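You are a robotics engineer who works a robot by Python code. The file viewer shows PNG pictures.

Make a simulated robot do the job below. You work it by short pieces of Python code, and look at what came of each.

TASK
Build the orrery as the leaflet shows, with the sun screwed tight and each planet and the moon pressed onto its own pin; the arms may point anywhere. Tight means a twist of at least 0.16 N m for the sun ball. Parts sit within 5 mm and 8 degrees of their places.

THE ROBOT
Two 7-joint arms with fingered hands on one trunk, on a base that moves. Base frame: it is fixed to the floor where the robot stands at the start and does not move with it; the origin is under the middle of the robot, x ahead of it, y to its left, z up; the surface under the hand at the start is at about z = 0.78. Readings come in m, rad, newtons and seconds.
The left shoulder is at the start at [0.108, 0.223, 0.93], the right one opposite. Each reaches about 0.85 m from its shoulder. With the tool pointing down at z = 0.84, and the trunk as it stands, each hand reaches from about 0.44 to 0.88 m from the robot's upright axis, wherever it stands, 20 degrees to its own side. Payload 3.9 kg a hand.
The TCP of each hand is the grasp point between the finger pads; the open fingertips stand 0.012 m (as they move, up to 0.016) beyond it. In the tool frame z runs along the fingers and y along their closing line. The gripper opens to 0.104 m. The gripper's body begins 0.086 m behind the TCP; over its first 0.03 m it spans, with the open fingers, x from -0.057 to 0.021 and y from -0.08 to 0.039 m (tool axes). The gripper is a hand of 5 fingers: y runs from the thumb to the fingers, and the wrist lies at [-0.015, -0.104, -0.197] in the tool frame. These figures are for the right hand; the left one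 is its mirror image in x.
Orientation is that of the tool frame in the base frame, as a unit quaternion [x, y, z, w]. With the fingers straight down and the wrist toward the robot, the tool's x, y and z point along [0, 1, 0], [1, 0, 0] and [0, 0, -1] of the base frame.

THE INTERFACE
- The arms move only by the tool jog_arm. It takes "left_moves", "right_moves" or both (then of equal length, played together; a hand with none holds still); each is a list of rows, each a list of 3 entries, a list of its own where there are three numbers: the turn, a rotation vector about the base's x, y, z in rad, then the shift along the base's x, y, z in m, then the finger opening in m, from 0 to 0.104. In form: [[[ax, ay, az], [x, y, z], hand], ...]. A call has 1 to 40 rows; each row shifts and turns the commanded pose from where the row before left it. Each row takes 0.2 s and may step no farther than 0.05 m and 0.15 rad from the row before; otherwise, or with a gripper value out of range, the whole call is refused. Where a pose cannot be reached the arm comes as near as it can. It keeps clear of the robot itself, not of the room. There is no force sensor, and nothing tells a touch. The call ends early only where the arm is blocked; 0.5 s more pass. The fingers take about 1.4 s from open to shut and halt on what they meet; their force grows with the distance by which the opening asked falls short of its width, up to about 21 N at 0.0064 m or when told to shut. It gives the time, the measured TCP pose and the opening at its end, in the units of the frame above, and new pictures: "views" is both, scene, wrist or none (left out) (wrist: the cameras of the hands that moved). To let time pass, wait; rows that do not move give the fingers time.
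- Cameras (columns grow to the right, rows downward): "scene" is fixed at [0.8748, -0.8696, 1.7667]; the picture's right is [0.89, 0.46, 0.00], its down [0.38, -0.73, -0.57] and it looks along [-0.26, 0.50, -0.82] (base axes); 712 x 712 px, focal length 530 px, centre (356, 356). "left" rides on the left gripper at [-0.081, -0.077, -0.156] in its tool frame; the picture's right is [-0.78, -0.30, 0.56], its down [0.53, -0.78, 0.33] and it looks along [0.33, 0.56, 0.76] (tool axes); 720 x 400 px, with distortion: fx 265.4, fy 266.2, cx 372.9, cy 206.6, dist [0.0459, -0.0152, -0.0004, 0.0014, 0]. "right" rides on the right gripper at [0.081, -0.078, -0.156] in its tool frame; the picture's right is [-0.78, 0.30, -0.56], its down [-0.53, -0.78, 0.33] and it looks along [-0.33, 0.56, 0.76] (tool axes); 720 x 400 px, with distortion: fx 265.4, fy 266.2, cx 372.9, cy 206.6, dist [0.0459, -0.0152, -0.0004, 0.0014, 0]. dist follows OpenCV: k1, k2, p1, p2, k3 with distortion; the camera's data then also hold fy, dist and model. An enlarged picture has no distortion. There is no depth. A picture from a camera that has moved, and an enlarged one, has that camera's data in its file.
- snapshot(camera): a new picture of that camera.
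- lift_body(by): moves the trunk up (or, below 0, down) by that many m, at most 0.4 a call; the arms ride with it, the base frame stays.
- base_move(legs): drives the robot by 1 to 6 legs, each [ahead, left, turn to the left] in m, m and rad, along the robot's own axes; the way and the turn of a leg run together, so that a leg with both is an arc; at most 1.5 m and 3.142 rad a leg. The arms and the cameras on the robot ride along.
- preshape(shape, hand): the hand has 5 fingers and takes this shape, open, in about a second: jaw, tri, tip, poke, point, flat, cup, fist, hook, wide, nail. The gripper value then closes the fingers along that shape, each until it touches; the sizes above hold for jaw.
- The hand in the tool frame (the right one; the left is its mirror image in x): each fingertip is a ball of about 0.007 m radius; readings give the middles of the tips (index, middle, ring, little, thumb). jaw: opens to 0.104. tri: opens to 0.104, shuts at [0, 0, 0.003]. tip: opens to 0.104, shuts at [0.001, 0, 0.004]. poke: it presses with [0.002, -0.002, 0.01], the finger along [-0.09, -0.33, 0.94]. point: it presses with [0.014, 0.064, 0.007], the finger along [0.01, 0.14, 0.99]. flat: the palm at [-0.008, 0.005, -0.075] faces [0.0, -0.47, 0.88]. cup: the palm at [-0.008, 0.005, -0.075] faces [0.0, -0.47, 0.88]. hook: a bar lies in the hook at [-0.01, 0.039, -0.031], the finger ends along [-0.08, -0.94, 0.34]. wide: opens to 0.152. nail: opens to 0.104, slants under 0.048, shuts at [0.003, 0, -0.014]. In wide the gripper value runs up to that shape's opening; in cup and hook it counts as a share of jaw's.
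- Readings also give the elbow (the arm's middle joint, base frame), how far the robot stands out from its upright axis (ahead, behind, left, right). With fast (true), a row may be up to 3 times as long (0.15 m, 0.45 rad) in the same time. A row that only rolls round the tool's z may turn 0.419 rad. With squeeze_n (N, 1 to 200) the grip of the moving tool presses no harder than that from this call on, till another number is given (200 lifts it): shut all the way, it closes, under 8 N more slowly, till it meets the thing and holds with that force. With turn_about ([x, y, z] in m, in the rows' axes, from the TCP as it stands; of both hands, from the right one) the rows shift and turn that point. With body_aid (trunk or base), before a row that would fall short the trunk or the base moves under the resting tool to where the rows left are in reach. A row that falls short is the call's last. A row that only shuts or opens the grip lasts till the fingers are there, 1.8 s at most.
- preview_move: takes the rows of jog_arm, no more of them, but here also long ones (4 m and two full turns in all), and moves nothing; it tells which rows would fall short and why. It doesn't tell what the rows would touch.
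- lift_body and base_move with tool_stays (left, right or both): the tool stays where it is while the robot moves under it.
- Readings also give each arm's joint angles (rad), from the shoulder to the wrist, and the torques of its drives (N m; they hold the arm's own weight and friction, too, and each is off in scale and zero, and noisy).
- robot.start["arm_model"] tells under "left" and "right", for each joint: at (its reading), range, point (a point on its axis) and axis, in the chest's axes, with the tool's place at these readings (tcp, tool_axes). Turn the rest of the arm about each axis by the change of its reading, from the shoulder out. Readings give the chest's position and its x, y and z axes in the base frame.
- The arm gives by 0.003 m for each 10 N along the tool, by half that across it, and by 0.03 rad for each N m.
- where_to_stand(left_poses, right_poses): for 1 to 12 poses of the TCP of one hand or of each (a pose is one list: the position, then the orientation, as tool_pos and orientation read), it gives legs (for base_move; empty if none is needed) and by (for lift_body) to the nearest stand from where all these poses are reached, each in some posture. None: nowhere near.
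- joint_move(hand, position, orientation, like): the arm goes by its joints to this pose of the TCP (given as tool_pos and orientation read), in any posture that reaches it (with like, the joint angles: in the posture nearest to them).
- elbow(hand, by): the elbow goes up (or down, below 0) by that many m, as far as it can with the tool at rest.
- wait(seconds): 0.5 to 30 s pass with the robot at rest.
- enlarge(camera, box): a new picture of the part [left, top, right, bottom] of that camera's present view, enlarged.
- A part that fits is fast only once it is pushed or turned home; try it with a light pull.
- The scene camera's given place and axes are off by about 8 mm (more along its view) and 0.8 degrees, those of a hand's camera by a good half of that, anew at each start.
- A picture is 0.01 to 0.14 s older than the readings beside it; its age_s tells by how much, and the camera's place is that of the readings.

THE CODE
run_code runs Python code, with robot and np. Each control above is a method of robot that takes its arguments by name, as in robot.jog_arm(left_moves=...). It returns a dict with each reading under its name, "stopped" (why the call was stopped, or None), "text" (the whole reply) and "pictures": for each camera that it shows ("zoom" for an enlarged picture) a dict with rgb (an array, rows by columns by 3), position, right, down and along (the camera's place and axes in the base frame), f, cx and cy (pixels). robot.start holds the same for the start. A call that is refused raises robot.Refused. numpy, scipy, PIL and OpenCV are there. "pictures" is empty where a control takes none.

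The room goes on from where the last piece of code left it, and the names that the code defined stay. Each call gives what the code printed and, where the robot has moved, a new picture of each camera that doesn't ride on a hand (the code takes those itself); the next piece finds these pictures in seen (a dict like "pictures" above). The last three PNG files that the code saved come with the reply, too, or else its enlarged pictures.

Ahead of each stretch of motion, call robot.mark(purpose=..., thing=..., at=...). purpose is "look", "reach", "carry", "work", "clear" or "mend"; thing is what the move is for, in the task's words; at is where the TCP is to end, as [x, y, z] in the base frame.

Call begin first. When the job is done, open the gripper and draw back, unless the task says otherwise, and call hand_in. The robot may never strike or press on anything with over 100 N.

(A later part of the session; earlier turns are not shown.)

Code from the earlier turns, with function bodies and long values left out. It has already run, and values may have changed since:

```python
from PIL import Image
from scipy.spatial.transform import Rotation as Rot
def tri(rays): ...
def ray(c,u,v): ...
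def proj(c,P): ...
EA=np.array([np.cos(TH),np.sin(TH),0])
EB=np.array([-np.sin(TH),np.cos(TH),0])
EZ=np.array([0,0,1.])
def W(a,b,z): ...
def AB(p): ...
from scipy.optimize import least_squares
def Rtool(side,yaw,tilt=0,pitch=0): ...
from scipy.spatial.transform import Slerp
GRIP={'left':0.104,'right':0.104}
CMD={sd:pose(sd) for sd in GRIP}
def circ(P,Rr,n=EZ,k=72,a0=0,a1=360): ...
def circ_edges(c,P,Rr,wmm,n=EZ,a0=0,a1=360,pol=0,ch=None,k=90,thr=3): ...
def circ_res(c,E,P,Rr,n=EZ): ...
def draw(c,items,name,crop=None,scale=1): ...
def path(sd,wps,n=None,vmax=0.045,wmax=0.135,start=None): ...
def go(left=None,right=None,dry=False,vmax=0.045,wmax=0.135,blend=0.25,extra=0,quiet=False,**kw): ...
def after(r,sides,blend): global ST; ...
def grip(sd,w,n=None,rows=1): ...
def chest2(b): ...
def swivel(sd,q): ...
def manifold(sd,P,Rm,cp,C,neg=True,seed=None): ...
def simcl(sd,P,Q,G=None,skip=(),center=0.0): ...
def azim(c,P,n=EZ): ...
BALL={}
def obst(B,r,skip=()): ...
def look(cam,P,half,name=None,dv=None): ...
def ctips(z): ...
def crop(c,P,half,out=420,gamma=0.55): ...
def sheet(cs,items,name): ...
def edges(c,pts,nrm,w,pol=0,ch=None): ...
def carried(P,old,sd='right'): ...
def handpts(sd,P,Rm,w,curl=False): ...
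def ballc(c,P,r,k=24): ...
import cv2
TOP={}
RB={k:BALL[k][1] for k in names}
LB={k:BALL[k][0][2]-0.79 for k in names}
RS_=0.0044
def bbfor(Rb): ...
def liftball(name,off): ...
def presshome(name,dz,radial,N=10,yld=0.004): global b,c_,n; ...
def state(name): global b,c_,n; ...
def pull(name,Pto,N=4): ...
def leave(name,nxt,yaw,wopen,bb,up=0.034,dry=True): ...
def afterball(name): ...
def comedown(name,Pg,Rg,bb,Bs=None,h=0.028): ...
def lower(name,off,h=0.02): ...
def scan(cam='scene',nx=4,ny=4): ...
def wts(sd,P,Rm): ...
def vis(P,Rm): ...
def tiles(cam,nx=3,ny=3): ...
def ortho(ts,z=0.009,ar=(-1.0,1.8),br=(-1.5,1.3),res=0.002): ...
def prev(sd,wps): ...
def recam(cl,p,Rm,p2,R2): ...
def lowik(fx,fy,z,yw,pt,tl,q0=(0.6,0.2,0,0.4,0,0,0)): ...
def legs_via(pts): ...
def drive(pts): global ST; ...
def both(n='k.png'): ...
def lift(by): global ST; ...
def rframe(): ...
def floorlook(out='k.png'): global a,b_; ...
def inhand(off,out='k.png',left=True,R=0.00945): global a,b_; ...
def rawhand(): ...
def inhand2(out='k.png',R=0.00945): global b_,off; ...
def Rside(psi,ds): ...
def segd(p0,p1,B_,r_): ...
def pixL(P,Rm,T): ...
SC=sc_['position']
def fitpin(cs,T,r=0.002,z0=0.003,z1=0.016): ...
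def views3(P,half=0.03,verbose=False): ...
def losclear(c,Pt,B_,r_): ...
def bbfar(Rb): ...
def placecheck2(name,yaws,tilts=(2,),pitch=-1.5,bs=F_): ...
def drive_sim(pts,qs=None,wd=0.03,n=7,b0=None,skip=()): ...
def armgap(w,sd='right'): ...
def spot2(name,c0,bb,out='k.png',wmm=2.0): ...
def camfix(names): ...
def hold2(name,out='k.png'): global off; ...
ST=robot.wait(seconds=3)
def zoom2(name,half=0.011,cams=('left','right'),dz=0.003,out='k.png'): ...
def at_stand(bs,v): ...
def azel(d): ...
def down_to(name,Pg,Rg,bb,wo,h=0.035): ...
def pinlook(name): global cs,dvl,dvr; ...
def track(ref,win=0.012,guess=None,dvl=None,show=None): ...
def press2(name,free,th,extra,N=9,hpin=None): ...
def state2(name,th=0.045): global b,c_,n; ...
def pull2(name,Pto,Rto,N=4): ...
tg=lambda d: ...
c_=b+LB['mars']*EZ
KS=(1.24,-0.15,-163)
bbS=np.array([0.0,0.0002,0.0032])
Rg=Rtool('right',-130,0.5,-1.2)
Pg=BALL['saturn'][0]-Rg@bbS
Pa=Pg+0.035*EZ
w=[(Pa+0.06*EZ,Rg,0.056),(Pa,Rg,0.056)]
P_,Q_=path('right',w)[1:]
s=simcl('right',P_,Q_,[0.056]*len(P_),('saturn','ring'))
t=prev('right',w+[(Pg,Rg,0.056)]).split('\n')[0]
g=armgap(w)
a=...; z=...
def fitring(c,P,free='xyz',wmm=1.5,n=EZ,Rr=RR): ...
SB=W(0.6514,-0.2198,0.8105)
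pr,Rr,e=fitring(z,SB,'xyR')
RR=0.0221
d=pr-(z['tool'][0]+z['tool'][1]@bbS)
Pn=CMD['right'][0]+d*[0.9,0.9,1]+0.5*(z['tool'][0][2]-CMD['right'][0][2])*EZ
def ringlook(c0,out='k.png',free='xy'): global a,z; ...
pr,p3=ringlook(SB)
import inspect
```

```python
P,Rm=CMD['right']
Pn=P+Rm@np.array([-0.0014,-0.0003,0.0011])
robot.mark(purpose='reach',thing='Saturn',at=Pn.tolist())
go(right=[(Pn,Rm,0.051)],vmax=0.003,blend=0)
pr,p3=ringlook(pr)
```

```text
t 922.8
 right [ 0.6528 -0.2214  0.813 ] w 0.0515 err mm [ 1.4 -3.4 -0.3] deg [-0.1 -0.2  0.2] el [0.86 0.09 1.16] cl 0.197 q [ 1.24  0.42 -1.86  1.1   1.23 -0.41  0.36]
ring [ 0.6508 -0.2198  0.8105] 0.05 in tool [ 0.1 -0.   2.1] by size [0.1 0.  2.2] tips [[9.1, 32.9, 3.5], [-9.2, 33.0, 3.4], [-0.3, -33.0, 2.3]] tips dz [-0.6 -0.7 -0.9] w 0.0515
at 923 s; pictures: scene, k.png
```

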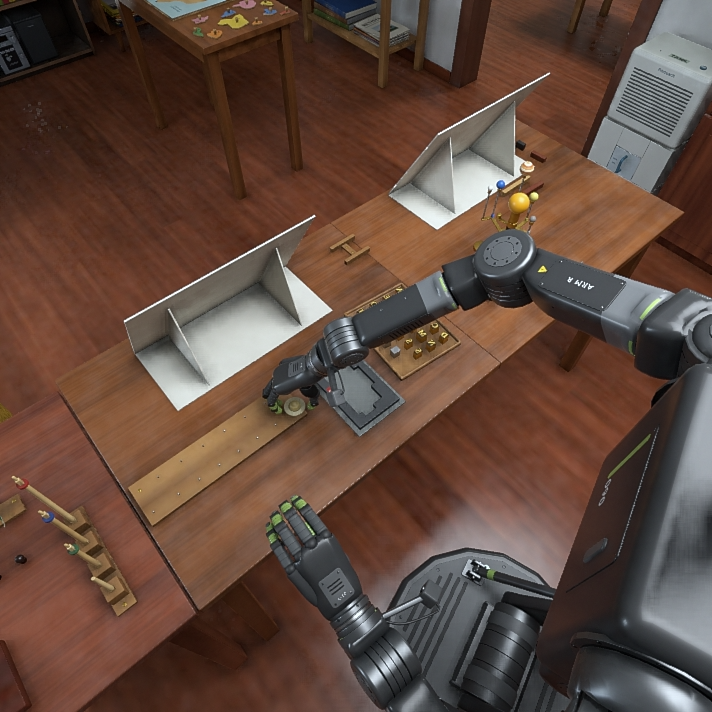

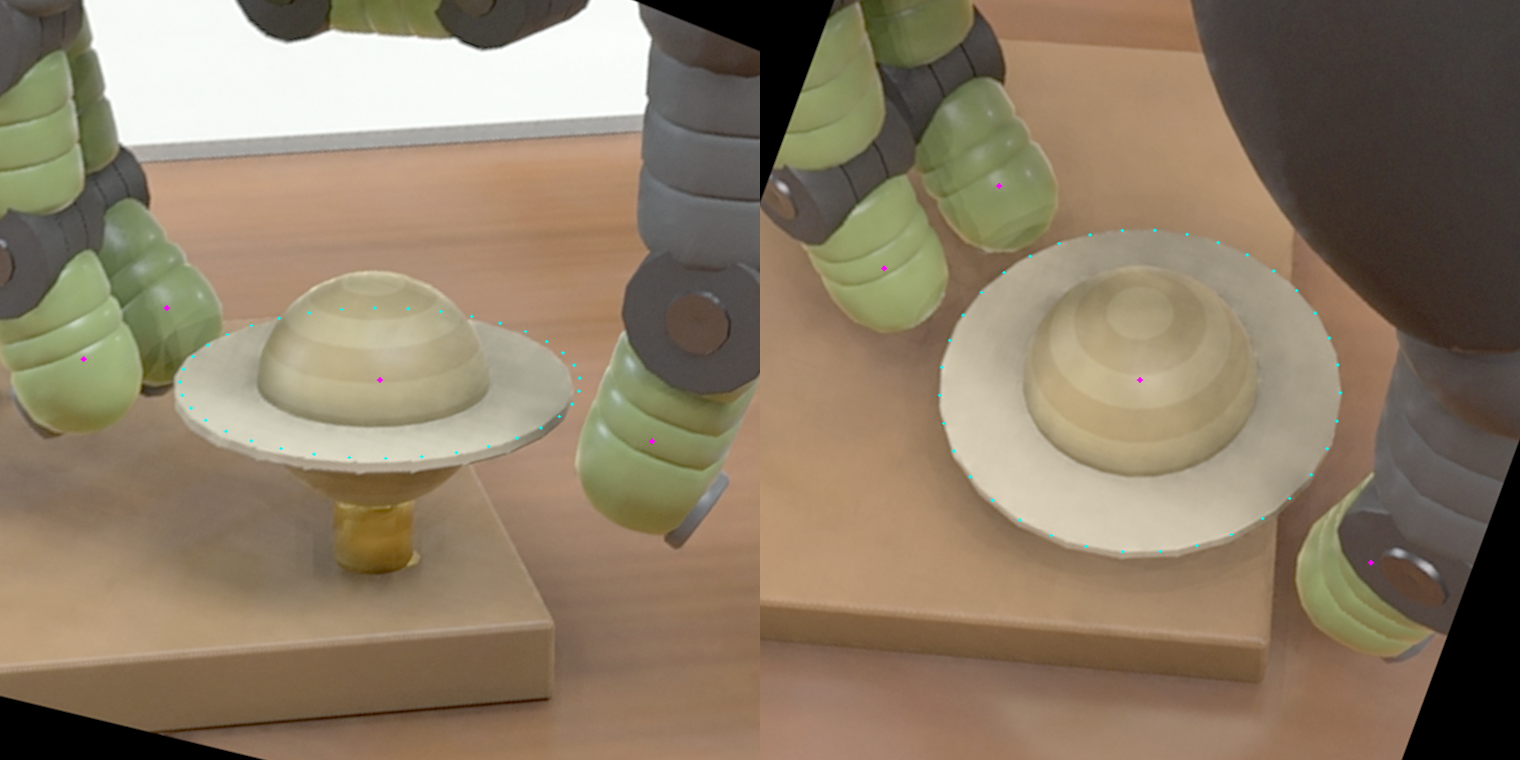

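```python
grip('right',0.0,4)
pr,p3=ringlook(pr)
```

```text
t 923.9
 right [ 0.6527 -0.2211  0.8133] w 0.0375 err mm [ 1.4 -3.   0. ] deg [-0.1 -0.1  0.1] el [0.86 0.09 1.16] cl 0.197 q [ 1.25  0.42 -1.86  1.1   1.23 -0.41  0.37]
ring [ 0.6502 -0.2192  0.8105] 0.08 in tool [-0.5  0.1  2.3] by size [-1.1  0.6  3.5] tips [[9.7, 24.4, 4.1], [-8.7, 25.5, 4.0], [-0.5, -27.5, 3.1]] tips dz [-1.1 -1.2 -1.4] w 0.0375
at 924 s; pictures: scene, k.png
```

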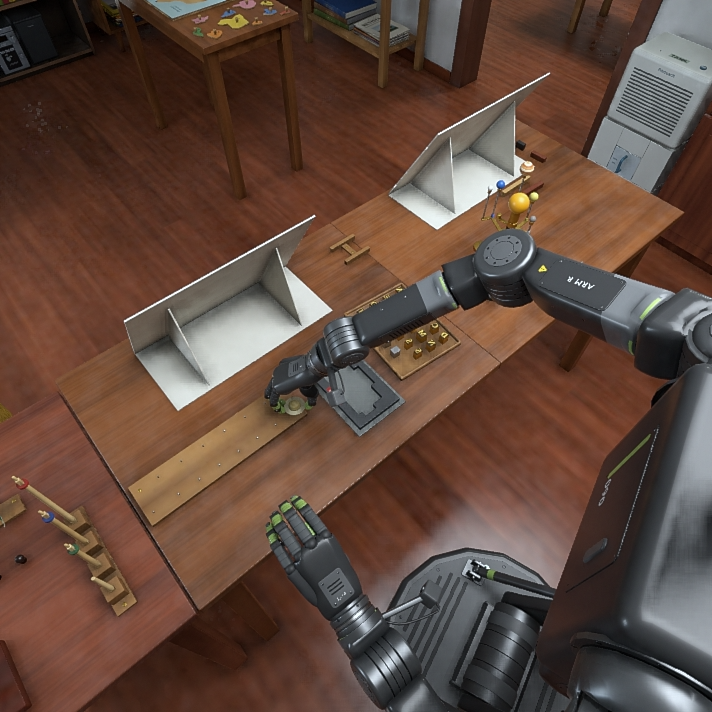

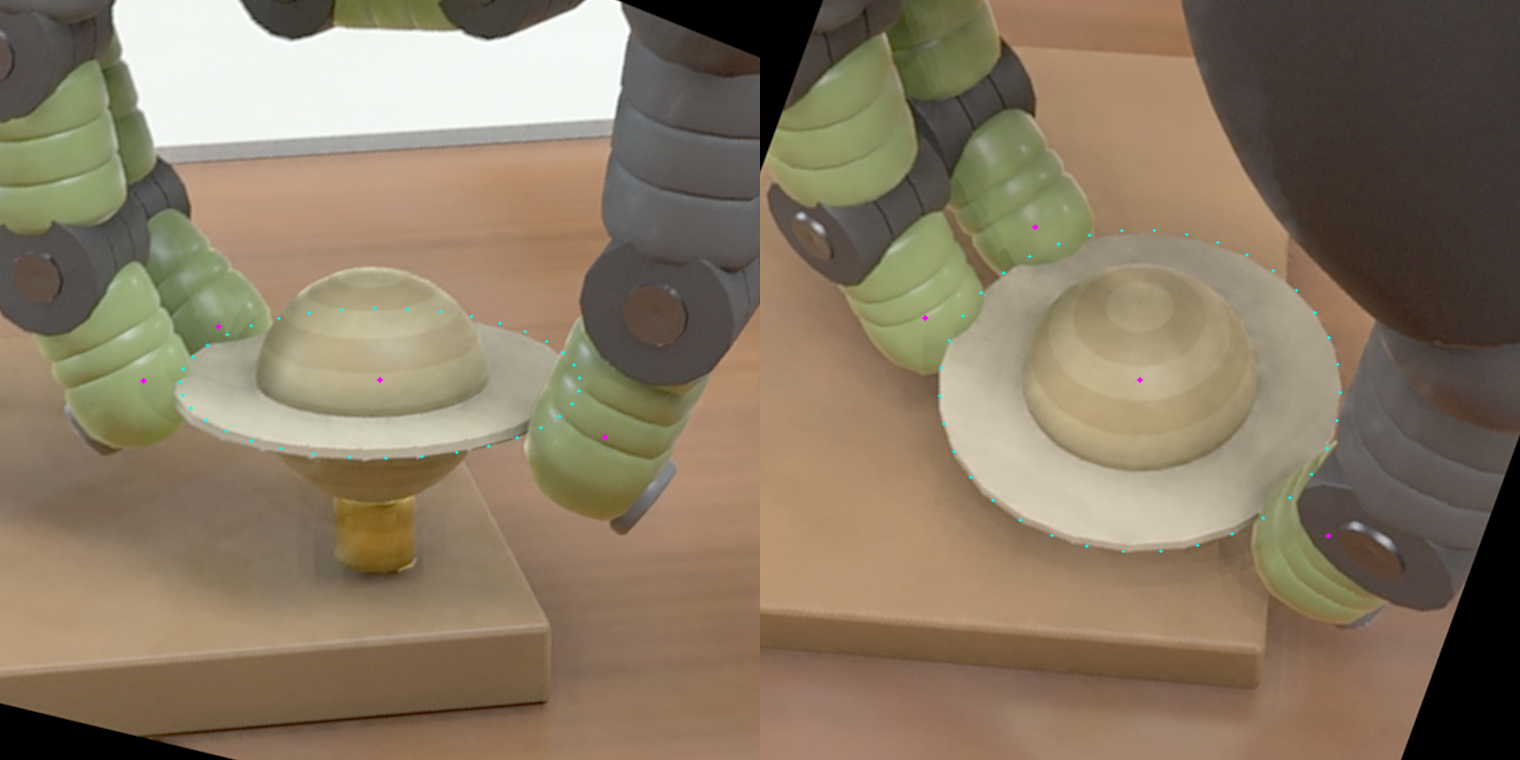

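```python
def fitring2(c,P,n=EZ,wmms=(2.0,1.2,0.6,0.4),Rr=RR,fixz=None):
    x=np.array([*P,n[0]/n[2],n[1]/n[2]]); x0=x.copy()
    N_=lambda y:np.array([y[3],y[4],1])/np.linalg.norm([y[3],y[4],1])
    for w_ in wmms:
        E=circ_edges(c,x[:3],Rr,w_,N_(x),k=160)
        def f(y): return np.concatenate([circ_res(c,E,y[:3],Rr,N_(y))*1000,(y[:3]-x0[:3])*20,(y[3:]-x0[3:])*0.2])
        s=least_squares(f,x,loss='cauchy',f_scale=max(0.08,w_*0.15),x_scale=[.001,.001,.001,.03,.03]); x=s.x
    return x[:3],N_(x),float(np.median(np.abs(s.fun)))
pl,nl,e1=fitring2(a,pr+np.array([0,0,-0.0005])); pz,nz,e2=fitring2(z,pr)
print(AB(pl),AB(nl).round(3),e1); print(AB(pz),AB(nz).round(3),e2)
print('in tool',(CMD['right'][1].T@nl).round(3),(CMD['right'][1].T@nz).round(3))
Image.fromarray(np.hstack([draw(crop(a,pr,0.034,760),[circ(pl,RR,nl,48),pl],None),draw(crop(z,pr,0.034,760),[circ(pz,RR,nz,48),pz],None)])).save('k.png')
```

```text
[ 0.6499 -0.2196  0.8102] [-0.005  0.003  1.   ] 0.30098733615208273
[ 0.6506 -0.2191  0.8109] [-0.027  0.003  1.   ] 0.07119503101173097
in tool [ 0.003  0.022 -1.   ] [-0.014  0.036 -0.999]
at 924 s; pictures: k.png
```

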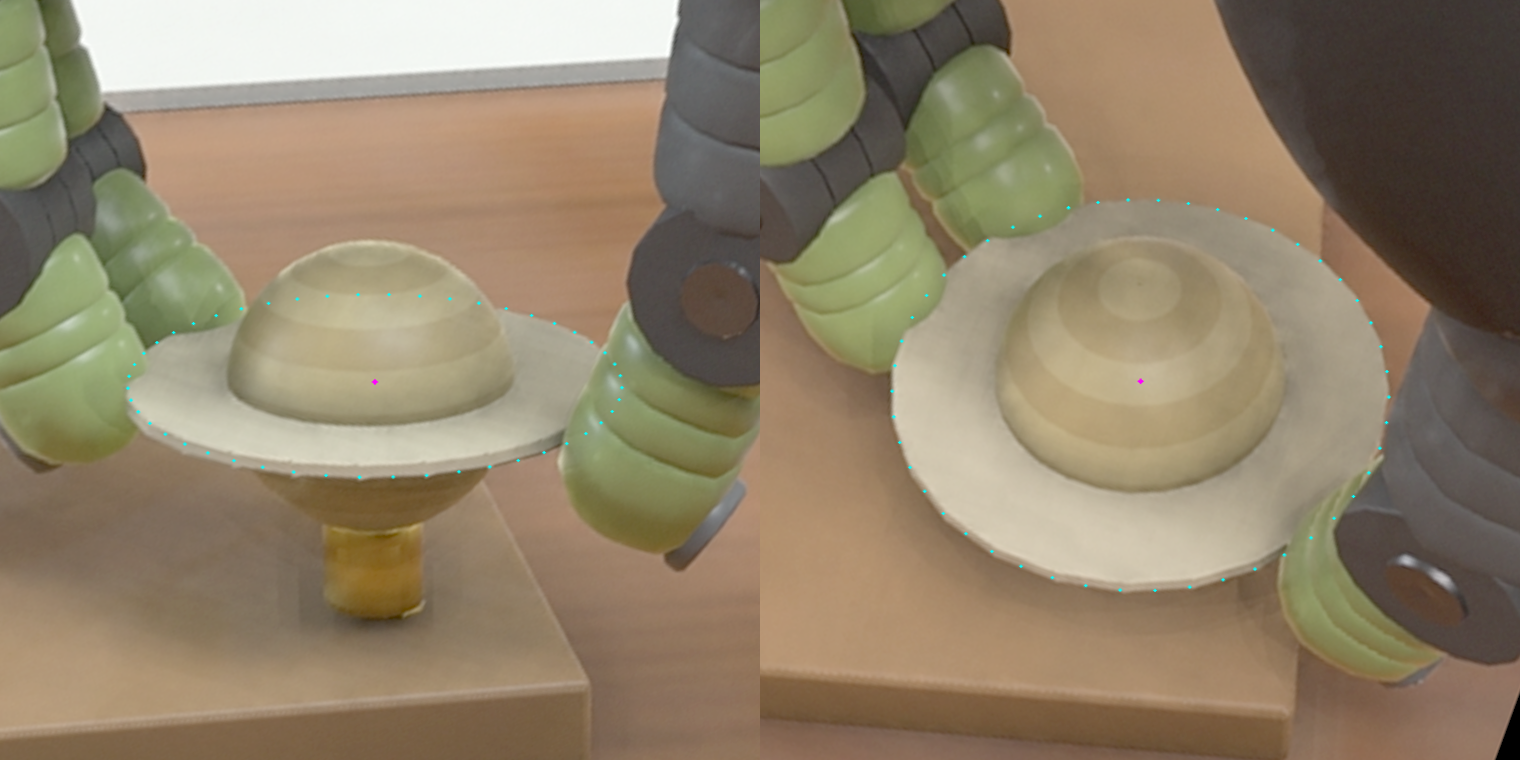

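```python
P,Rm=CMD['right']; old=CMD['right']
a0,z0=a,z
robot.mark(purpose='carry',thing='Saturn',at=(TOP['saturn']+0.03*EZ).tolist())
go(right=[(P+0.008*EZ,Rm,0.0)],vmax=0.003,blend=0)
ce=carried(pz,old)
def ringstate(ce,n0=EZ,half=0.034):
    global a,z
    z=look('right',ce,0.045); a=look('left',ce,0.05); T_,R_=z['tool']
    pz,nz,e2=fitring2(z,ce,n0); tt=np.array(ST['right_fingertips'])[[0,1,4]]
    print('ring',AB(pz),'n',AB(nz).round(3),'%.2f'%e2,'| in tool',(R_.T@(pz-T_)*1000).round(1),(R_.T@nz).round(3),'tips',(tt*1000).round(1).tolist(),'w',ST['right_width'])
    Image.fromarray(np.hstack([draw(crop(a,ce,half,760),[circ(pz,RR,nz,48),pz],None),draw(crop(z,ce,half,760),[circ(pz,RR,nz,48),pz],None)])).save('k.png'); return pz,nz
T_,R_=z0['tool']; print('before',(R_.T@(pz-T_)*1000).round(1),(R_.T@nz).round(3))
pz,nz=ringstate(ce,nz)
```

```text
t 925.3
 right [ 0.6502 -0.2205  0.8198] w 0.0202 err mm [-1.1 -2.4 -1.5] deg [-0.1 -0.1  0.1] el [0.86 0.09 1.16] cl 0.193 q [ 1.26  0.43 -1.86  1.12  1.23 -0.42  0.38]
before [-0.3 -0.2  2. ] [-0.012  0.038 -0.999]
ring [ 0.6515 -0.2202  0.8213] n [-0.016  0.042  0.999] 0.13 | in tool [ 0.9  0.3 -1. ] [-0.03   0.002 -1.   ] tips [[9.1, 15.4, 4.5], [-7.7, 16.4, 4.3], [-0.6, -17.9, 2.5]] w 0.0202
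at 925 s; pictures: scene, k.png
```

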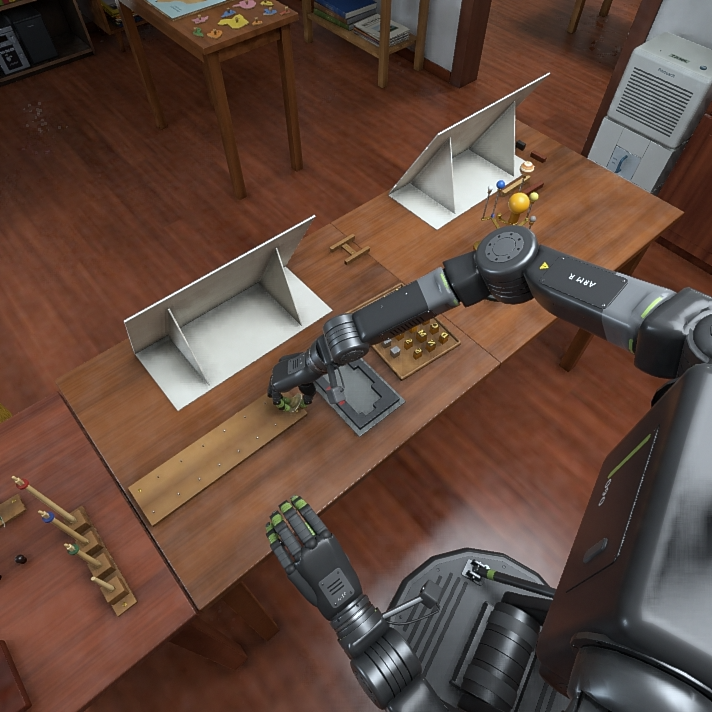

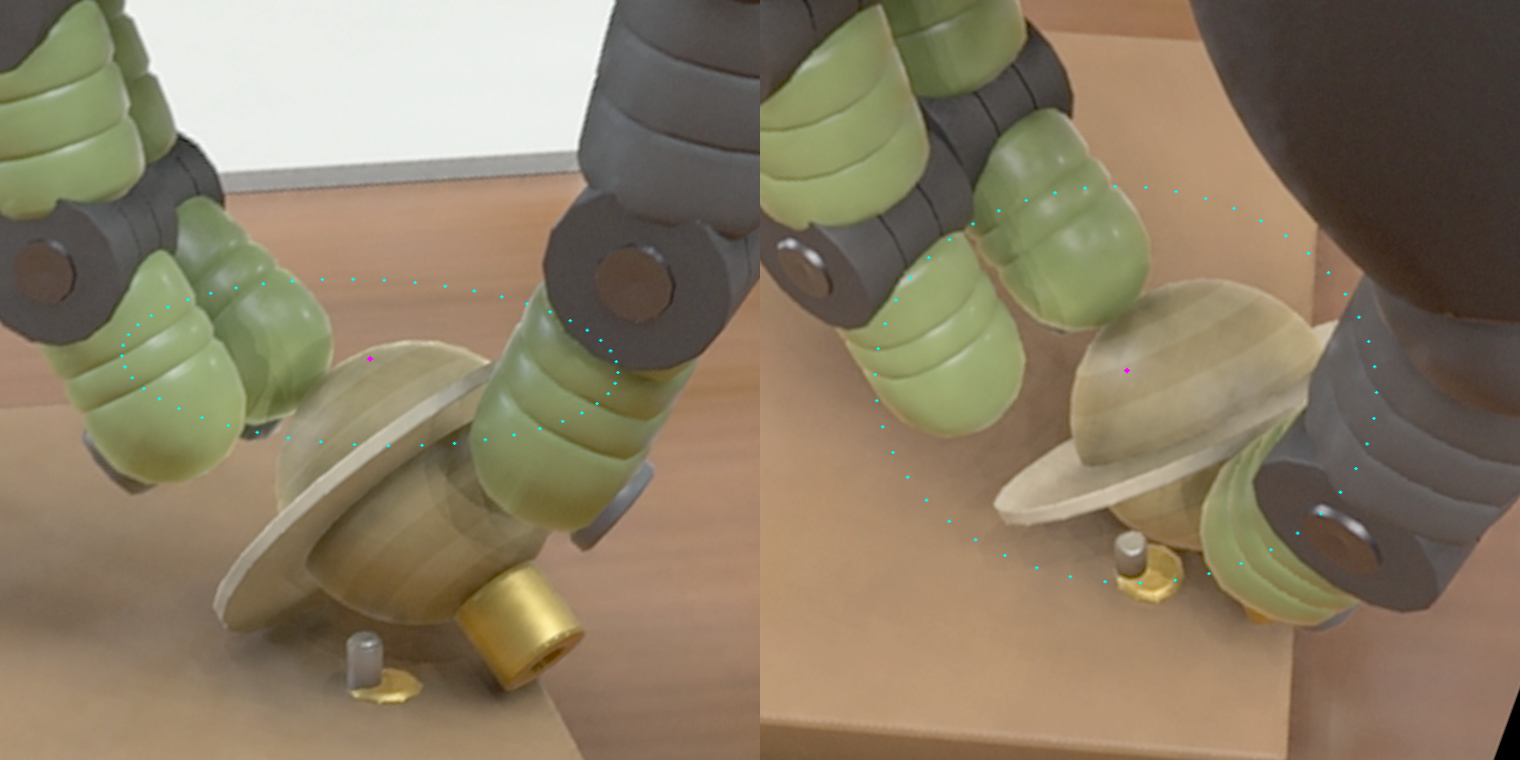

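```python
z=look('right',ce-0.008*EZ,0.06); a=look('left',ce-0.008*EZ,0.07); s_=look('scene',ce-0.008*EZ,0.08)
Image.fromarray(np.hstack([crop(a,ce-0.012*EZ,0.055,640)['rgb'],crop(z,ce-0.012*EZ,0.05,640)['rgb'],crop(s_,ce-0.012*EZ,0.07,640)['rgb']])).save('k.png')
r=robot.snapshot(camera='right'); print(r['text'][:1500])
```

```text
taken
at 925 s; pictures: k.png
```

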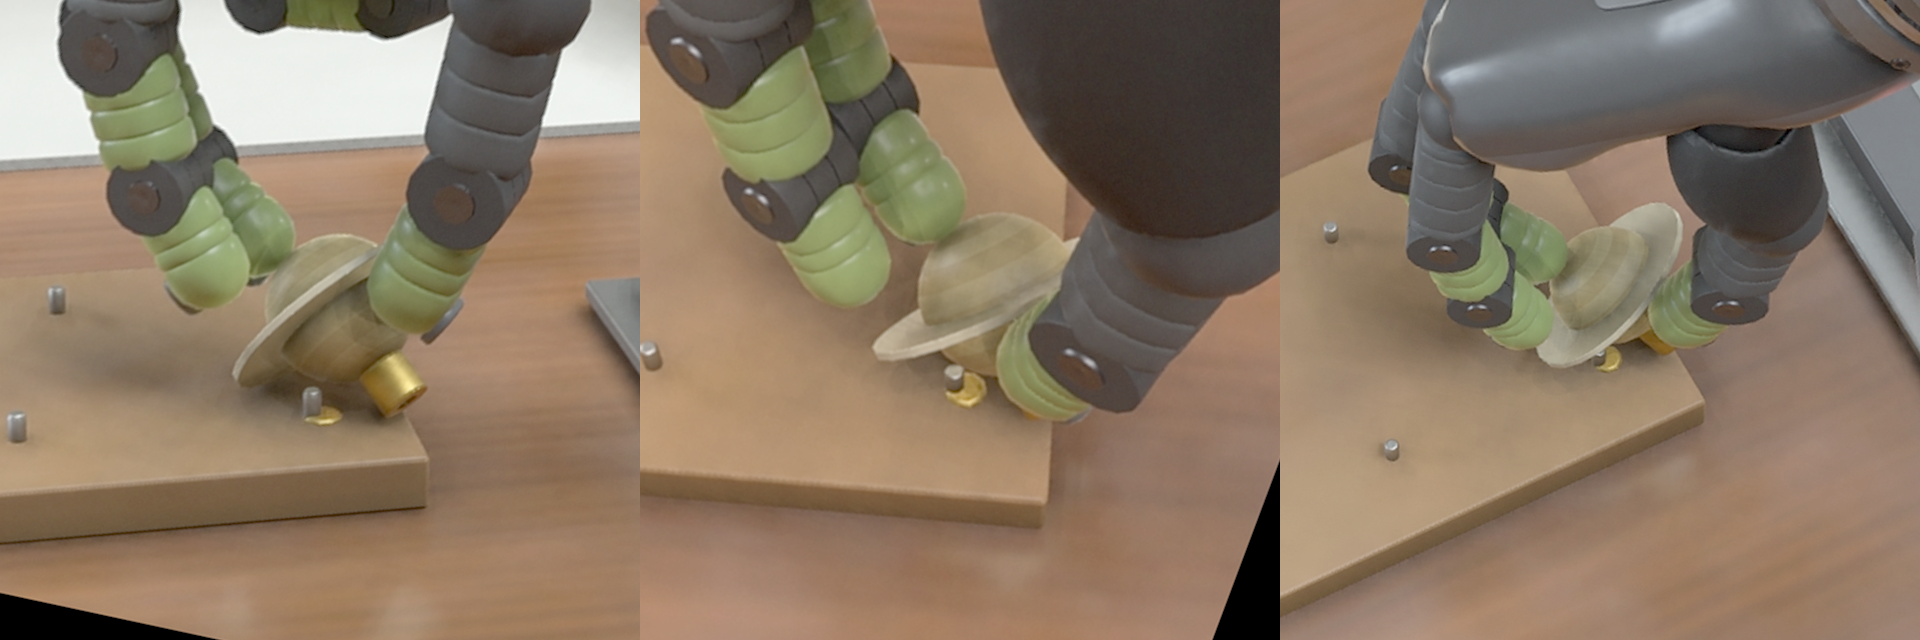

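```python
cA,cZ,cS=crop(a,ce-0.012*EZ,0.055,640),crop(z,ce-0.012*EZ,0.05,640),crop(s_,ce-0.012*EZ,0.07,640)
print([azel(c['position']-ce) for c in (a,z,s_)])
```

```text
[(-12, 21), (4, 53), (-28, 60)]
at 925 s; pictures: none, as the robot has not moved
```

```python
c0,e=tri([ray(cA,336,311),ray(cZ,358,296),ray(cS,333,287)]); print(AB(c0),e)
m0,e=tri([ray(cA,408,401),ray(cZ,395,408),ray(cS,384,345)]); print(AB(m0),e, np.linalg.norm(c0-m0))
n0=(c0-m0)/np.linalg.norm(c0-m0); print(AB(n0))
def satshow(cams,c_,n,half=0.034,px=640,out='k.png',extra=()):
    ims=[]
    for c in cams:
        cc=crop(c,c_,half,px); ims.append(draw(cc,[circ(c_,RR,n,48),ballc(cc,c_,0.013,30),circ(c_-LB['saturn']*n,0.0045,n,14),c_,*extra],None))
    Image.fromarray(np.hstack(ims)).save(out)
satshow([a,z,s_],c0,n0)
```

```text
[ 0.6444 -0.2135  0.8057] [np.float64(0.001334636258883732), np.float64(0.00032247632380974565), np.float64(0.0012316996804038723)]
[ 0.6568 -0.2057  0.793 ] [np.float64(0.0008890542239973265), np.float64(0.0007945211585810331), np.float64(0.0006868099068504837)] 0.019414097718032146
[-0.6419 -0.4037  0.6519]
at 925 s; pictures: k.png
```

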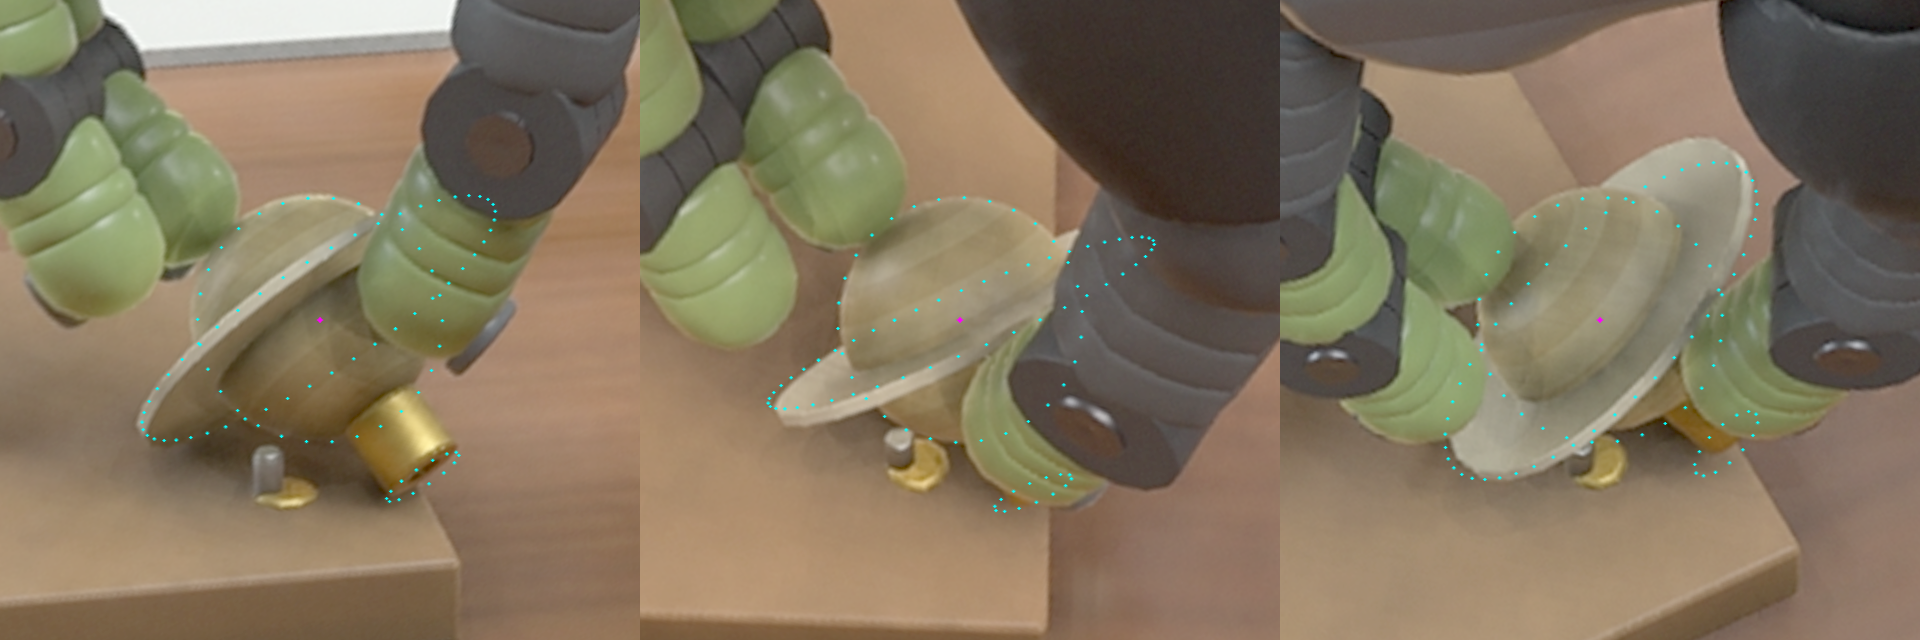

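```python
SS=(1.285,0.65,-150)
def Rslant(yaw,th=49):
    """tool pose with the held Saturn upright: fingers side up, thumb side down"""
    return Rtool('right',yaw,0,-th)
Rt_=Rslant(-150); print('tool z',AB(Rt_[:,2]).round(2),'y',AB(Rt_[:,1]).round(2))
for bs in (SS,(1.36,0.62,-150),(1.40,0.55,-160)):
    cp,C=chest2(bs); print('base',bs)
    for y in (-100,-115,-130,-145,-160,-175):
        R_=Rslant(y); cf=TOP['saturn']+(LB['saturn']-0.0075)*EZ; Pf=cf-R_@np.array([0,0,0.003])
        m=[x for x in manifold('right',Pf,R_,cp,C,True,np.array(ST['right_joint angles'])) if x[2]>0.1]
        cam=Pf+R_@np.array([0.081,-0.078,-0.156]); wr=Pf+R_@np.array([-0.015,-0.104,-0.197])
        H_,h_=handpts('right',Pf,R_,0.022,True)
        print(' ',y,'wrist',AB(wr).round(3),'rcam',azel(cam-TOP['saturn']),'obst %.3f %s'%obst(H_,h_,('psaturn',)),('sw %.0f..%.0f'%(m[0][0],m[-1][0]),max(m,key=lambda x:x[2])[3].round(1),round(max(x[2] for x in m),2)) if m else None)
print(azel(SC-TOP['saturn']),swivel('right',np.array(ST['right_joint angles'])))
```

```text
tool z [-0.65 -0.38 -0.66] y [-0.57 -0.33  0.75]
base (1.285, 0.65, -150)
  -100 wrist [0.886 0.597 1.052] rcam (55, 17) obst 0.103 BmercuryF ('sw -104..46', array([ 1.2,  0.7, -1.8,  1.8, -1. , -0.4,  2.3]), np.float64(0.71))
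  -115 wrist [0.942 0.583 1.052] rcam (40, 17) obst 0.105 BmarsF ('sw -99..50', array([ 1. ,  0.6, -1.6,  1.9, -0.6, -0.7,  1.8]), np.float64(0.6))
  -130 wrist [0.992 0.556 1.052] rcam (25, 17) obst 0.106 BmarsF ('sw -93..56', array([ 0.5,  0.4, -1. ,  1.9, -0.6, -0.9,  1.2]), np.float64(0.57))
  -145 wrist [1.034 0.516 1.052] rcam (10, 17) obst 0.108 BmarsF ('sw -86..66', array([ 0.5,  0.2, -1.1,  1.9, -0.8, -1.2,  1.2]), np.float64(0.63))
  -160 wrist [1.064 0.467 1.052] rcam (-5, 17) obst 0.107 BmarsF ('sw -78..73', array([ 0.6,  0.1, -1.2,  1.7, -0.9, -1.5,  1.3]), np.float64(0.5))
  -175 wrist [1.08  0.412 1.052] rcam (-20, 17) obst 0.106 BmarsF ('sw -64..-11', array([ 0.6, -0.1, -1.1,  1.5, -1. , -1.7,  1.3]), np.float64(0.31))
base (1.36, 0.62, -150)
  -100 wrist [0.886 0.597 1.052] rcam (55, 17) obst 0.103 BmercuryF ('sw -113..-13', array([ 0.7,  0.7, -1. ,  1.6,  1.9, -0.1, -1. ]), np.float64(0.88))
  -115 wrist [0.942 0.583 1.052] rcam (40, 17) obst 0.105 BmarsF ('sw -106..42', array([ 1.2,  0.7, -1.8,  1.8, -0.8, -0.6,  2.1]), np.float64(0.73))
  -130 wrist [0.992 0.556 1.052] rcam (25, 17) obst 0.106 BmarsF ('sw -101..47', array([ 0.8,  0.6, -1.3,  1.9, -0.6, -0.8,  1.5]), np.float64(0.65))
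  -145 wrist [1.034 0.516 1.052] rcam (10, 17) obst 0.108 BmarsF ('sw -93..55', array([ 0.4,  0.3, -0.8,  1.8, -0.7, -0.9,  1.1]), np.float64(0.67))
  -160 wrist [1.064 0.467 1.052] rcam (-5, 17) obst 0.107 BmarsF ('sw -88..60', array([ 0.6,  0.2, -1.1,  1.7, -0.8, -1.4,  1.3]), np.float64(0.65))
  -175 wrist [1.08  0.412 1.052] rcam (-20, 17) obst 0.106 BmarsF ('sw -79..66', array([ 0.6,  0. , -1. ,  1.6, -0.9, -1.6,  1.3]), np.float64(0.45))
base (1.4, 0.55, -160)
  -100 wrist [0.886 0.597 1.052] rcam (55, 17) obst 0.103 BmercuryF ('sw -114..-18', array([ 0.6,  0.5, -0.7,  1.4,  2. , -0.6, -1.2]), np.float64(0.88))
  -115 wrist [0.942 0.583 1.052] rcam (40, 17) obst 0.105 BmarsF ('sw -110..44', array([ 0.9,  0.7, -1.3,  1.6, -1. , -0.2,  2.1]), np.float64(0.87))
  -130 wrist [0.992 0.556 1.052] rcam (25, 17) obst 0.106 BmarsF ('sw -102..47', array([ 1.1,  0.7, -1.6,  1.8, -0.7, -0.7,  1.9]), np.float64(0.75))
  -145 wrist [1.034 0.516 1.052] rcam (10, 17) obst 0.108 BmarsF ('sw -96..51', array([ 0.7,  0.5, -1.1,  1.8, -0.6, -0.9,  1.4]), np.float64(0.71))
  -160 wrist [1.064 0.467 1.052] rcam (-5, 17) obst 0.107 BmarsF ('sw -88..58', array([ 0.7,  0.4, -1.2,  1.8, -0.6, -1.2,  1.4]), np.float64(0.75))
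  -175 wrist [1.08  0.412 1.052] rcam (-20, 17) obst 0.106 BmarsF ('sw -79..62', array([ 0.7,  0.1, -1.1,  1.6, -0.8, -1.5,  1.4]), np.float64(0.55))
(-72, 41) 15.079428173682057
at 925 s; pictures: none, as the robot has not moved
```

```python
P,Rm=CMD['right']
robot.mark(purpose='mend',thing='Saturn',at=(c0+0.003*EZ).tolist())
r=robot.jog_arm(right_moves=[[[0,0,0],[0,0,0],w] for w in (0.024,0.030,0.036)],views='wrist'); GRIP['right']=0.036; after(r,['right'],0)
z=look('right',c0,0.05); a=look('left',c0,0.06); s_=look('scene',c0,0.07)
satshow([a,z,s_],c0,n0,0.04)
```

```text
t 926.9
 right [ 0.6505 -0.2207  0.8194] w 0.0356 err mm [-0.8 -2.6 -1.9] deg [-0.1 -0.1  0.1] el [0.86 0.09 1.16] cl 0.193 q [ 1.26  0.43 -1.86  1.12  1.23 -0.42  0.38]
at 927 s; pictures: scene, k.png
```

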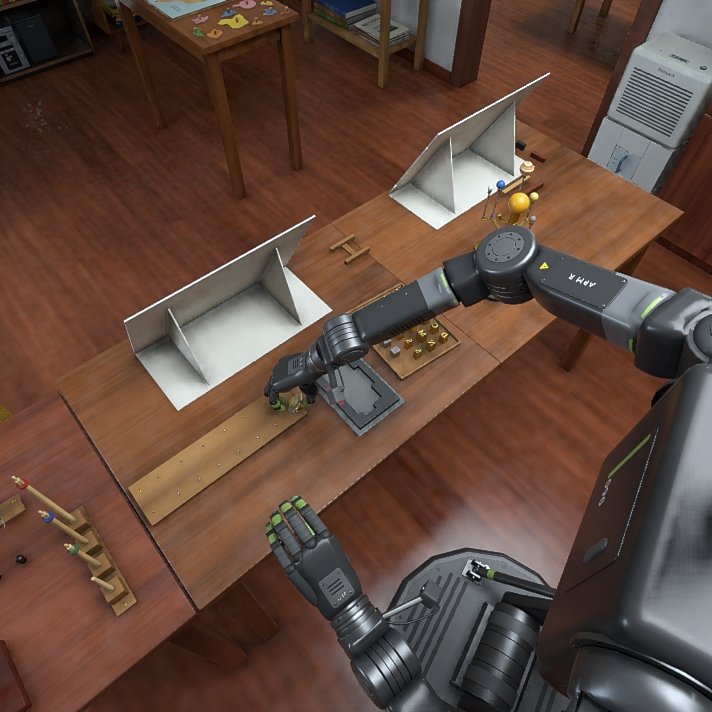

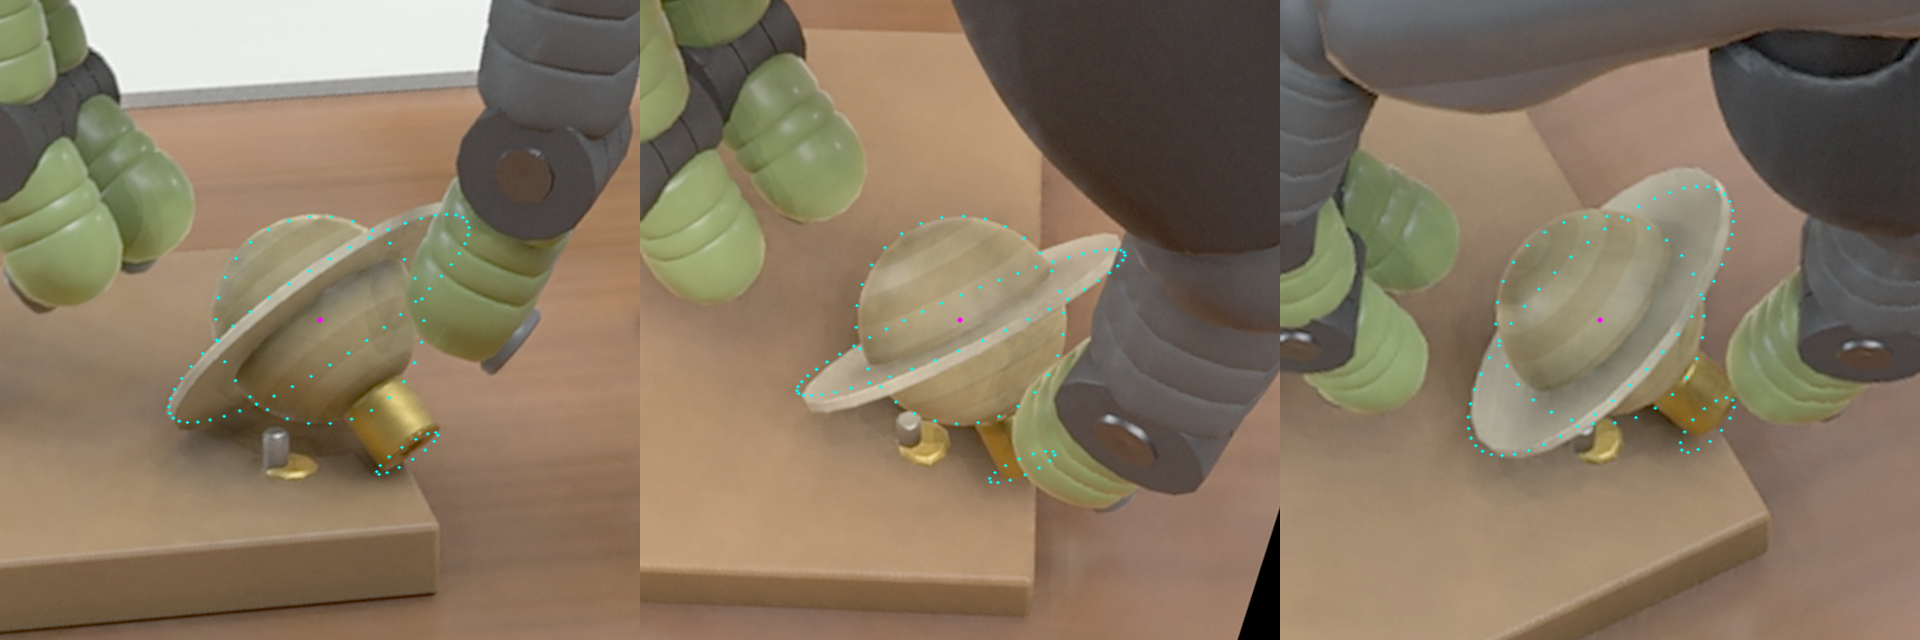

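```python
print(RS_)
def satsil(c,c_,n,parts='brs',k=120):
    """silhouette points (3D) of each part with outward image normals, on the union's boundary"""
    v=c_-c['position']; v/=np.linalg.norm(v); e1=np.cross(n,v); e1/=np.linalg.norm(e1); e2=np.cross(e1,n)   # e2: in the ring plane, away from the camera
    t=np.linspace(0,2*np.pi,k,endpoint=False); U=np.cos(t)[:,None]*e1+np.sin(t)[:,None]*e2
    nv=n-v*(n@v); sg=np.sign((U-np.outer(U@v,v))@nv+1e-12)[:,None]; L=LB['saturn']
    ring=c_+RR*U+sg*0.0005*n; ball=ballc(c,c_,0.013,k)
    U2=U[::3]; s2=sg[::3,0]; stem=np.vstack([c_-L*n+RS_*U2[s2<0],*[c_-h*n+s*RS_*e1 for h in np.linspace(0.013,L-0.0006,9) for s in (1,-1)]])
    return dict(b=ball,r=ring,s=stem)
def satfit(cams,c0,n0,wmm=1.5,parts=None,shift=True,prior=1.0,ws=None):
    x=np.concatenate([c0,[0,0],np.zeros(2*(len(cams)-1))]); ax1=np.cross(n0,EA+0.01*EB); ax1/=np.linalg.norm(ax1); ax2=np.cross(n0,ax1); x0=x.copy()
    def un(y,i):
        n=n0+y[3]*ax1+y[4]*ax2; c_=y[:3]
        if i: c_=c_+y[3+2*i]*cams[i]['right']+y[4+2*i]*cams[i]['down']
        return c_,n/np.linalg.norm(n)
    for w in ws or (wmm,wmm*0.7,0.7,0.5,0.4):
        D=[]
        for i,c in enumerate(cams):
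            c_,n=un(x,i); S=satsil(c,c_,n); p={k:proj(c,Q) for k,Q in S.items()}; hull={k:cv2.convexHull(q.astype(np.float32)) for k,q in p.items()}; sc=c['f']/((c_-c['position'])@c['along'])
            for k in (parts[i] if parts else 'brs'):
                q=p[k]; H=hull[k][:,0]; dH=np.roll(H,-1,0)-H; nH=np.stack([dH[:,1],-dH[:,0]],1); nH/=np.linalg.norm(nH,axis=1)[:,None]+1e-9; nH*=np.sign(((H-H.mean(0))*nH).sum(1))[:,None]
                dd=((q[:,None]-H[None])*nH[None]).sum(2); wt=np.exp((dd-dd.max(1)[:,None])/0.05); nr=wt@nH; nr/=np.linalg.norm(nr,axis=1)[:,None]
                keep=np.array([all(cv2.pointPolygonTest(hull[o],(float(u),float(v)),True)<-0.0006*sc for o in hull if o!=k) for u,v in q])
                E,m=edges(c,q,nr,max(2,w*0.001*sc),0,None); pin=(E-nr*0.0007*sc).round().astype(int); h_,w_=c['rgb'].shape[:2]
                ok=keep&(m>3)&(pin[:,0]>0)&(pin[:,0]<w_-1)&(pin[:,1]>0)&(pin[:,1]<h_-1); pin=np.clip(pin,0,[w_-1,h_-1]); col=c['rgb'][pin[:,1],pin[:,0]].astype(float)
                ok&=(col[:,0]>col[:,1]*0.99)&(col[:,0]>col[:,2]*1.08)
                D.append((i,k,np.where(ok)[0],E[ok],nr[ok],sc,len(q)))
        def f(y):
            o=[]; S={}
            for i,k,idx,E,nr,sc,nq in D:
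                if i not in S: S[i]=satsil(cams[i],*un(y,i))
                Q=S[i][k]
                if len(Q)!=nq: Q=np.vstack([Q,Q[-1:]*np.ones((max(0,nq-len(Q)),1))])[:nq] if k!='s' else (Q[len(Q)-nq:] if len(Q)>nq else np.vstack([Q[:1]*np.ones((nq-len(Q),1)),Q]))
                o.append(((proj(cams[i],Q[idx])-E)*nr).sum(1)/sc*1000)
            return np.concatenate(o+[(y-x0)[:3]*30,(y-x0)[3:5]*prior,y[5:]*(300 if shift else 30000)])
        s=least_squares(f,x,loss='cauchy',f_scale=max(0.08,w*0.15),x_scale=np.array([.001]*3+[.05]*2+[.001]*(len(x)-5))); x=s.x
    return [un(x,i) for i in range(len(cams))],float(np.median(np.abs(s.fun))),[(i,k,len(idx)) for i,k,idx,*_ in D]
def satshow2(cams,F,half=0.034,px=640,out='k.png',extra=()):
    Image.fromarray(np.hstack([draw(crop(c,c_,half,px),[*[Q[::2] for Q in satsil(c,c_,n).values()],*extra],None) for c,(c_,n) in zip(cams,F)])).save(out)
F,e,cnt=satfit([z,a,s_],c0,n0,2.0); print(e,cnt)
for c_,n in F: print(AB(c_),AB(n).round(3),azel(n))
satshow2([z,a,s_],F)
```

```text
0.0044
0.07609195792595914 [(0, 'b', 81), (0, 'r', 72), (0, 's', 17), (1, 'b', 72), (1, 'r', 40), (1, 's', 37), (2, 'b', 45), (2, 'r', 80), (2, 's', 28)]
[ 0.6448 -0.2133  0.8061] [-0.602 -0.466  0.649] (-142, 40)
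[ 0.6451 -0.2144  0.8063] [-0.602 -0.466  0.649] (-142, 40)
[ 0.6438 -0.2132  0.8066] [-0.602 -0.466  0.649] (-142, 40)
at 927 s; pictures: k.png
```

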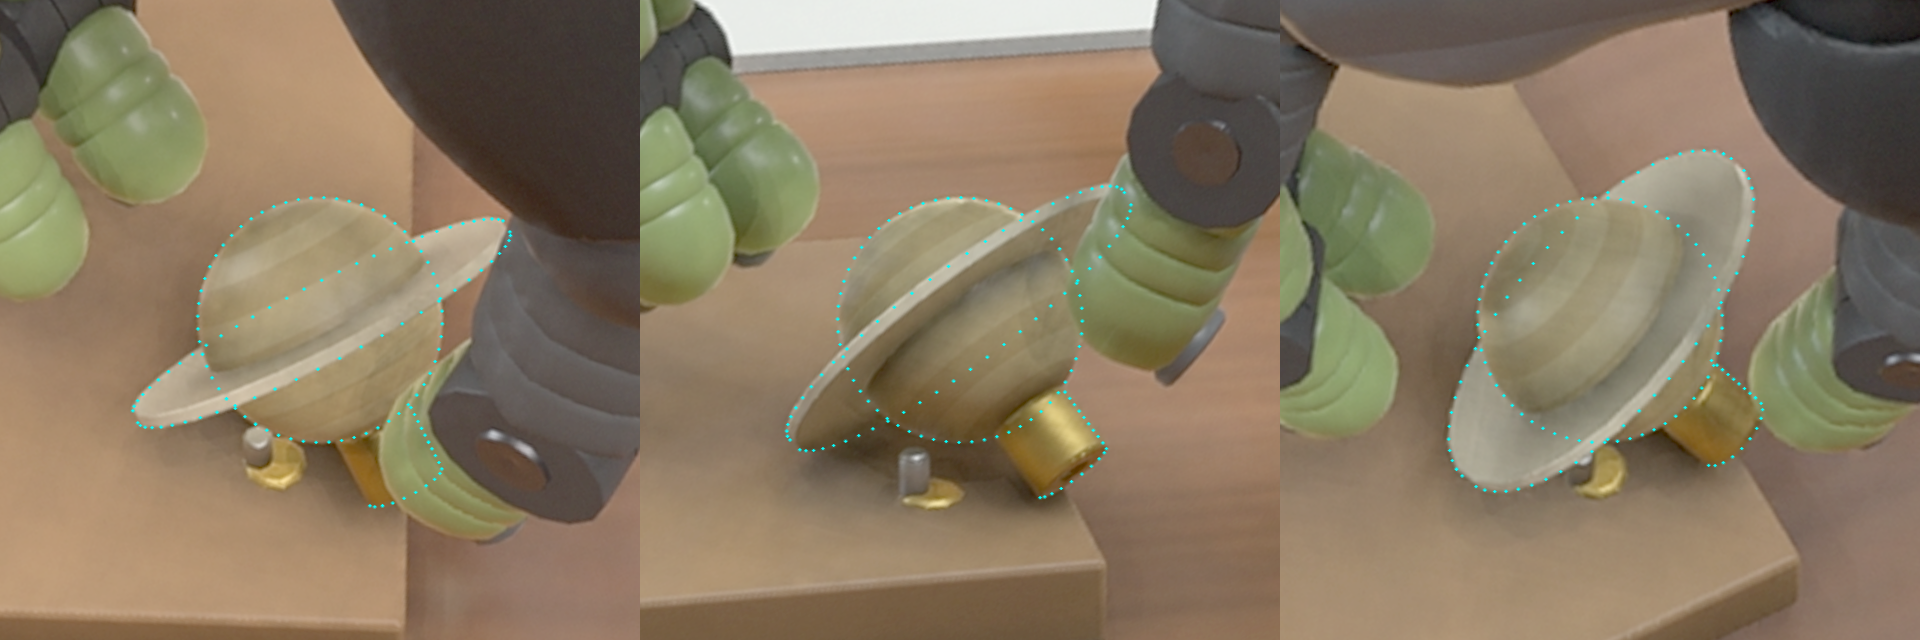

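```python
c_,n=F[0]; BALL['saturn']=(c_.copy(),0.013)
def satclear(c_,n,P,Rm,w):
    """clearance (mm) of the tips and end joints from ball, ring and stem"""
    y=w/2+0.0072; tips=np.array([[0.0091,y,0.004],[-0.009,y,0.004],[-0.0003,-y,0.003]]); up=np.array([[0,0.0085,-0.017],[0,0.0085,-0.017],[0,-0.0078,-0.0174]])
    X=np.vstack([tips+s*up for s in (0,0.33,0.66,1)])@Rm.T+P-c_; r=np.repeat([0.007,0.0072,0.0075,0.008],3); h=X@n; rad=np.linalg.norm(X-np.outer(h,n),axis=1)
    return dict(ball=(np.linalg.norm(X,axis=1)-0.013-r).min()*1000,ring=(np.hypot((rad-RR).clip(0),h)-0.0005-r).min()*1000,stem=(np.hypot((rad-RS_).clip(0),(-h-0.0204).clip(0)+(h+0.012).clip(0))-r).min()*1000)
T_,R_=z['tool']; Rg=Rtool('right',-142.3,0.5,1.8); bb=np.array([-0.0003,0.0005,0.003]); Pg=c_-Rg@bb
sl=Slerp([0,1],Rot.from_matrix([R_,Rg]))
for s in (0,0.25,0.5,0.75,1): print(s,{k:round(v,1) for k,v in satclear(c_,n,T_+s*(Pg-T_),sl(s).as_matrix(),0.036).items()})
print('closed',{k:round(v,1) for k,v in satclear(c_,n,Pg,Rg,0.021).items()})
dcmd=CMD['right'][0]-T_; print(AB(dcmd)*1000,AB(Pg-T_)*1000)
w=[(Pg+dcmd+0.0015*EZ,Rg,0.036)]
P_,Q_=path('right',w,vmax=0.004,wmax=0.06)[1:]; print(simcl('right',P_,Q_,None,('saturn','ring'))); print(prev('right',w).split('\n')[0])
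```

```text
0 {'ball': np.float64(7.7), 'ring': np.float64(5.6), 'stem': np.float64(13.2)}
0.25 {'ball': np.float64(6.5), 'ring': np.float64(6.7), 'stem': np.float64(11.4)}
0.5 {'ball': np.float64(5.6), 'ring': np.float64(7.4), 'stem': np.float64(9.6)}
0.75 {'ball': np.float64(5.5), 'ring': np.float64(8.3), 'stem': np.float64(7.8)}
1 {'ball': np.float64(5.7), 'ring': np.float64(8.7), 'stem': np.float64(5.9)}
closed {'ball': np.float64(-1.8), 'ring': np.float64(1.8), 'stem': np.float64(0.8)}
[0.3002 1.4642 1.3424] [ -5.7558   6.2587 -10.7934]
ok True armcl 0.211 hand 0.036 peg0@4 margin 0.71 end q [ 1.24  0.4  -1.84  1.1   1.03 -0.55  0.72] sw 14
every row is in reach
at 927 s; pictures: scene
```

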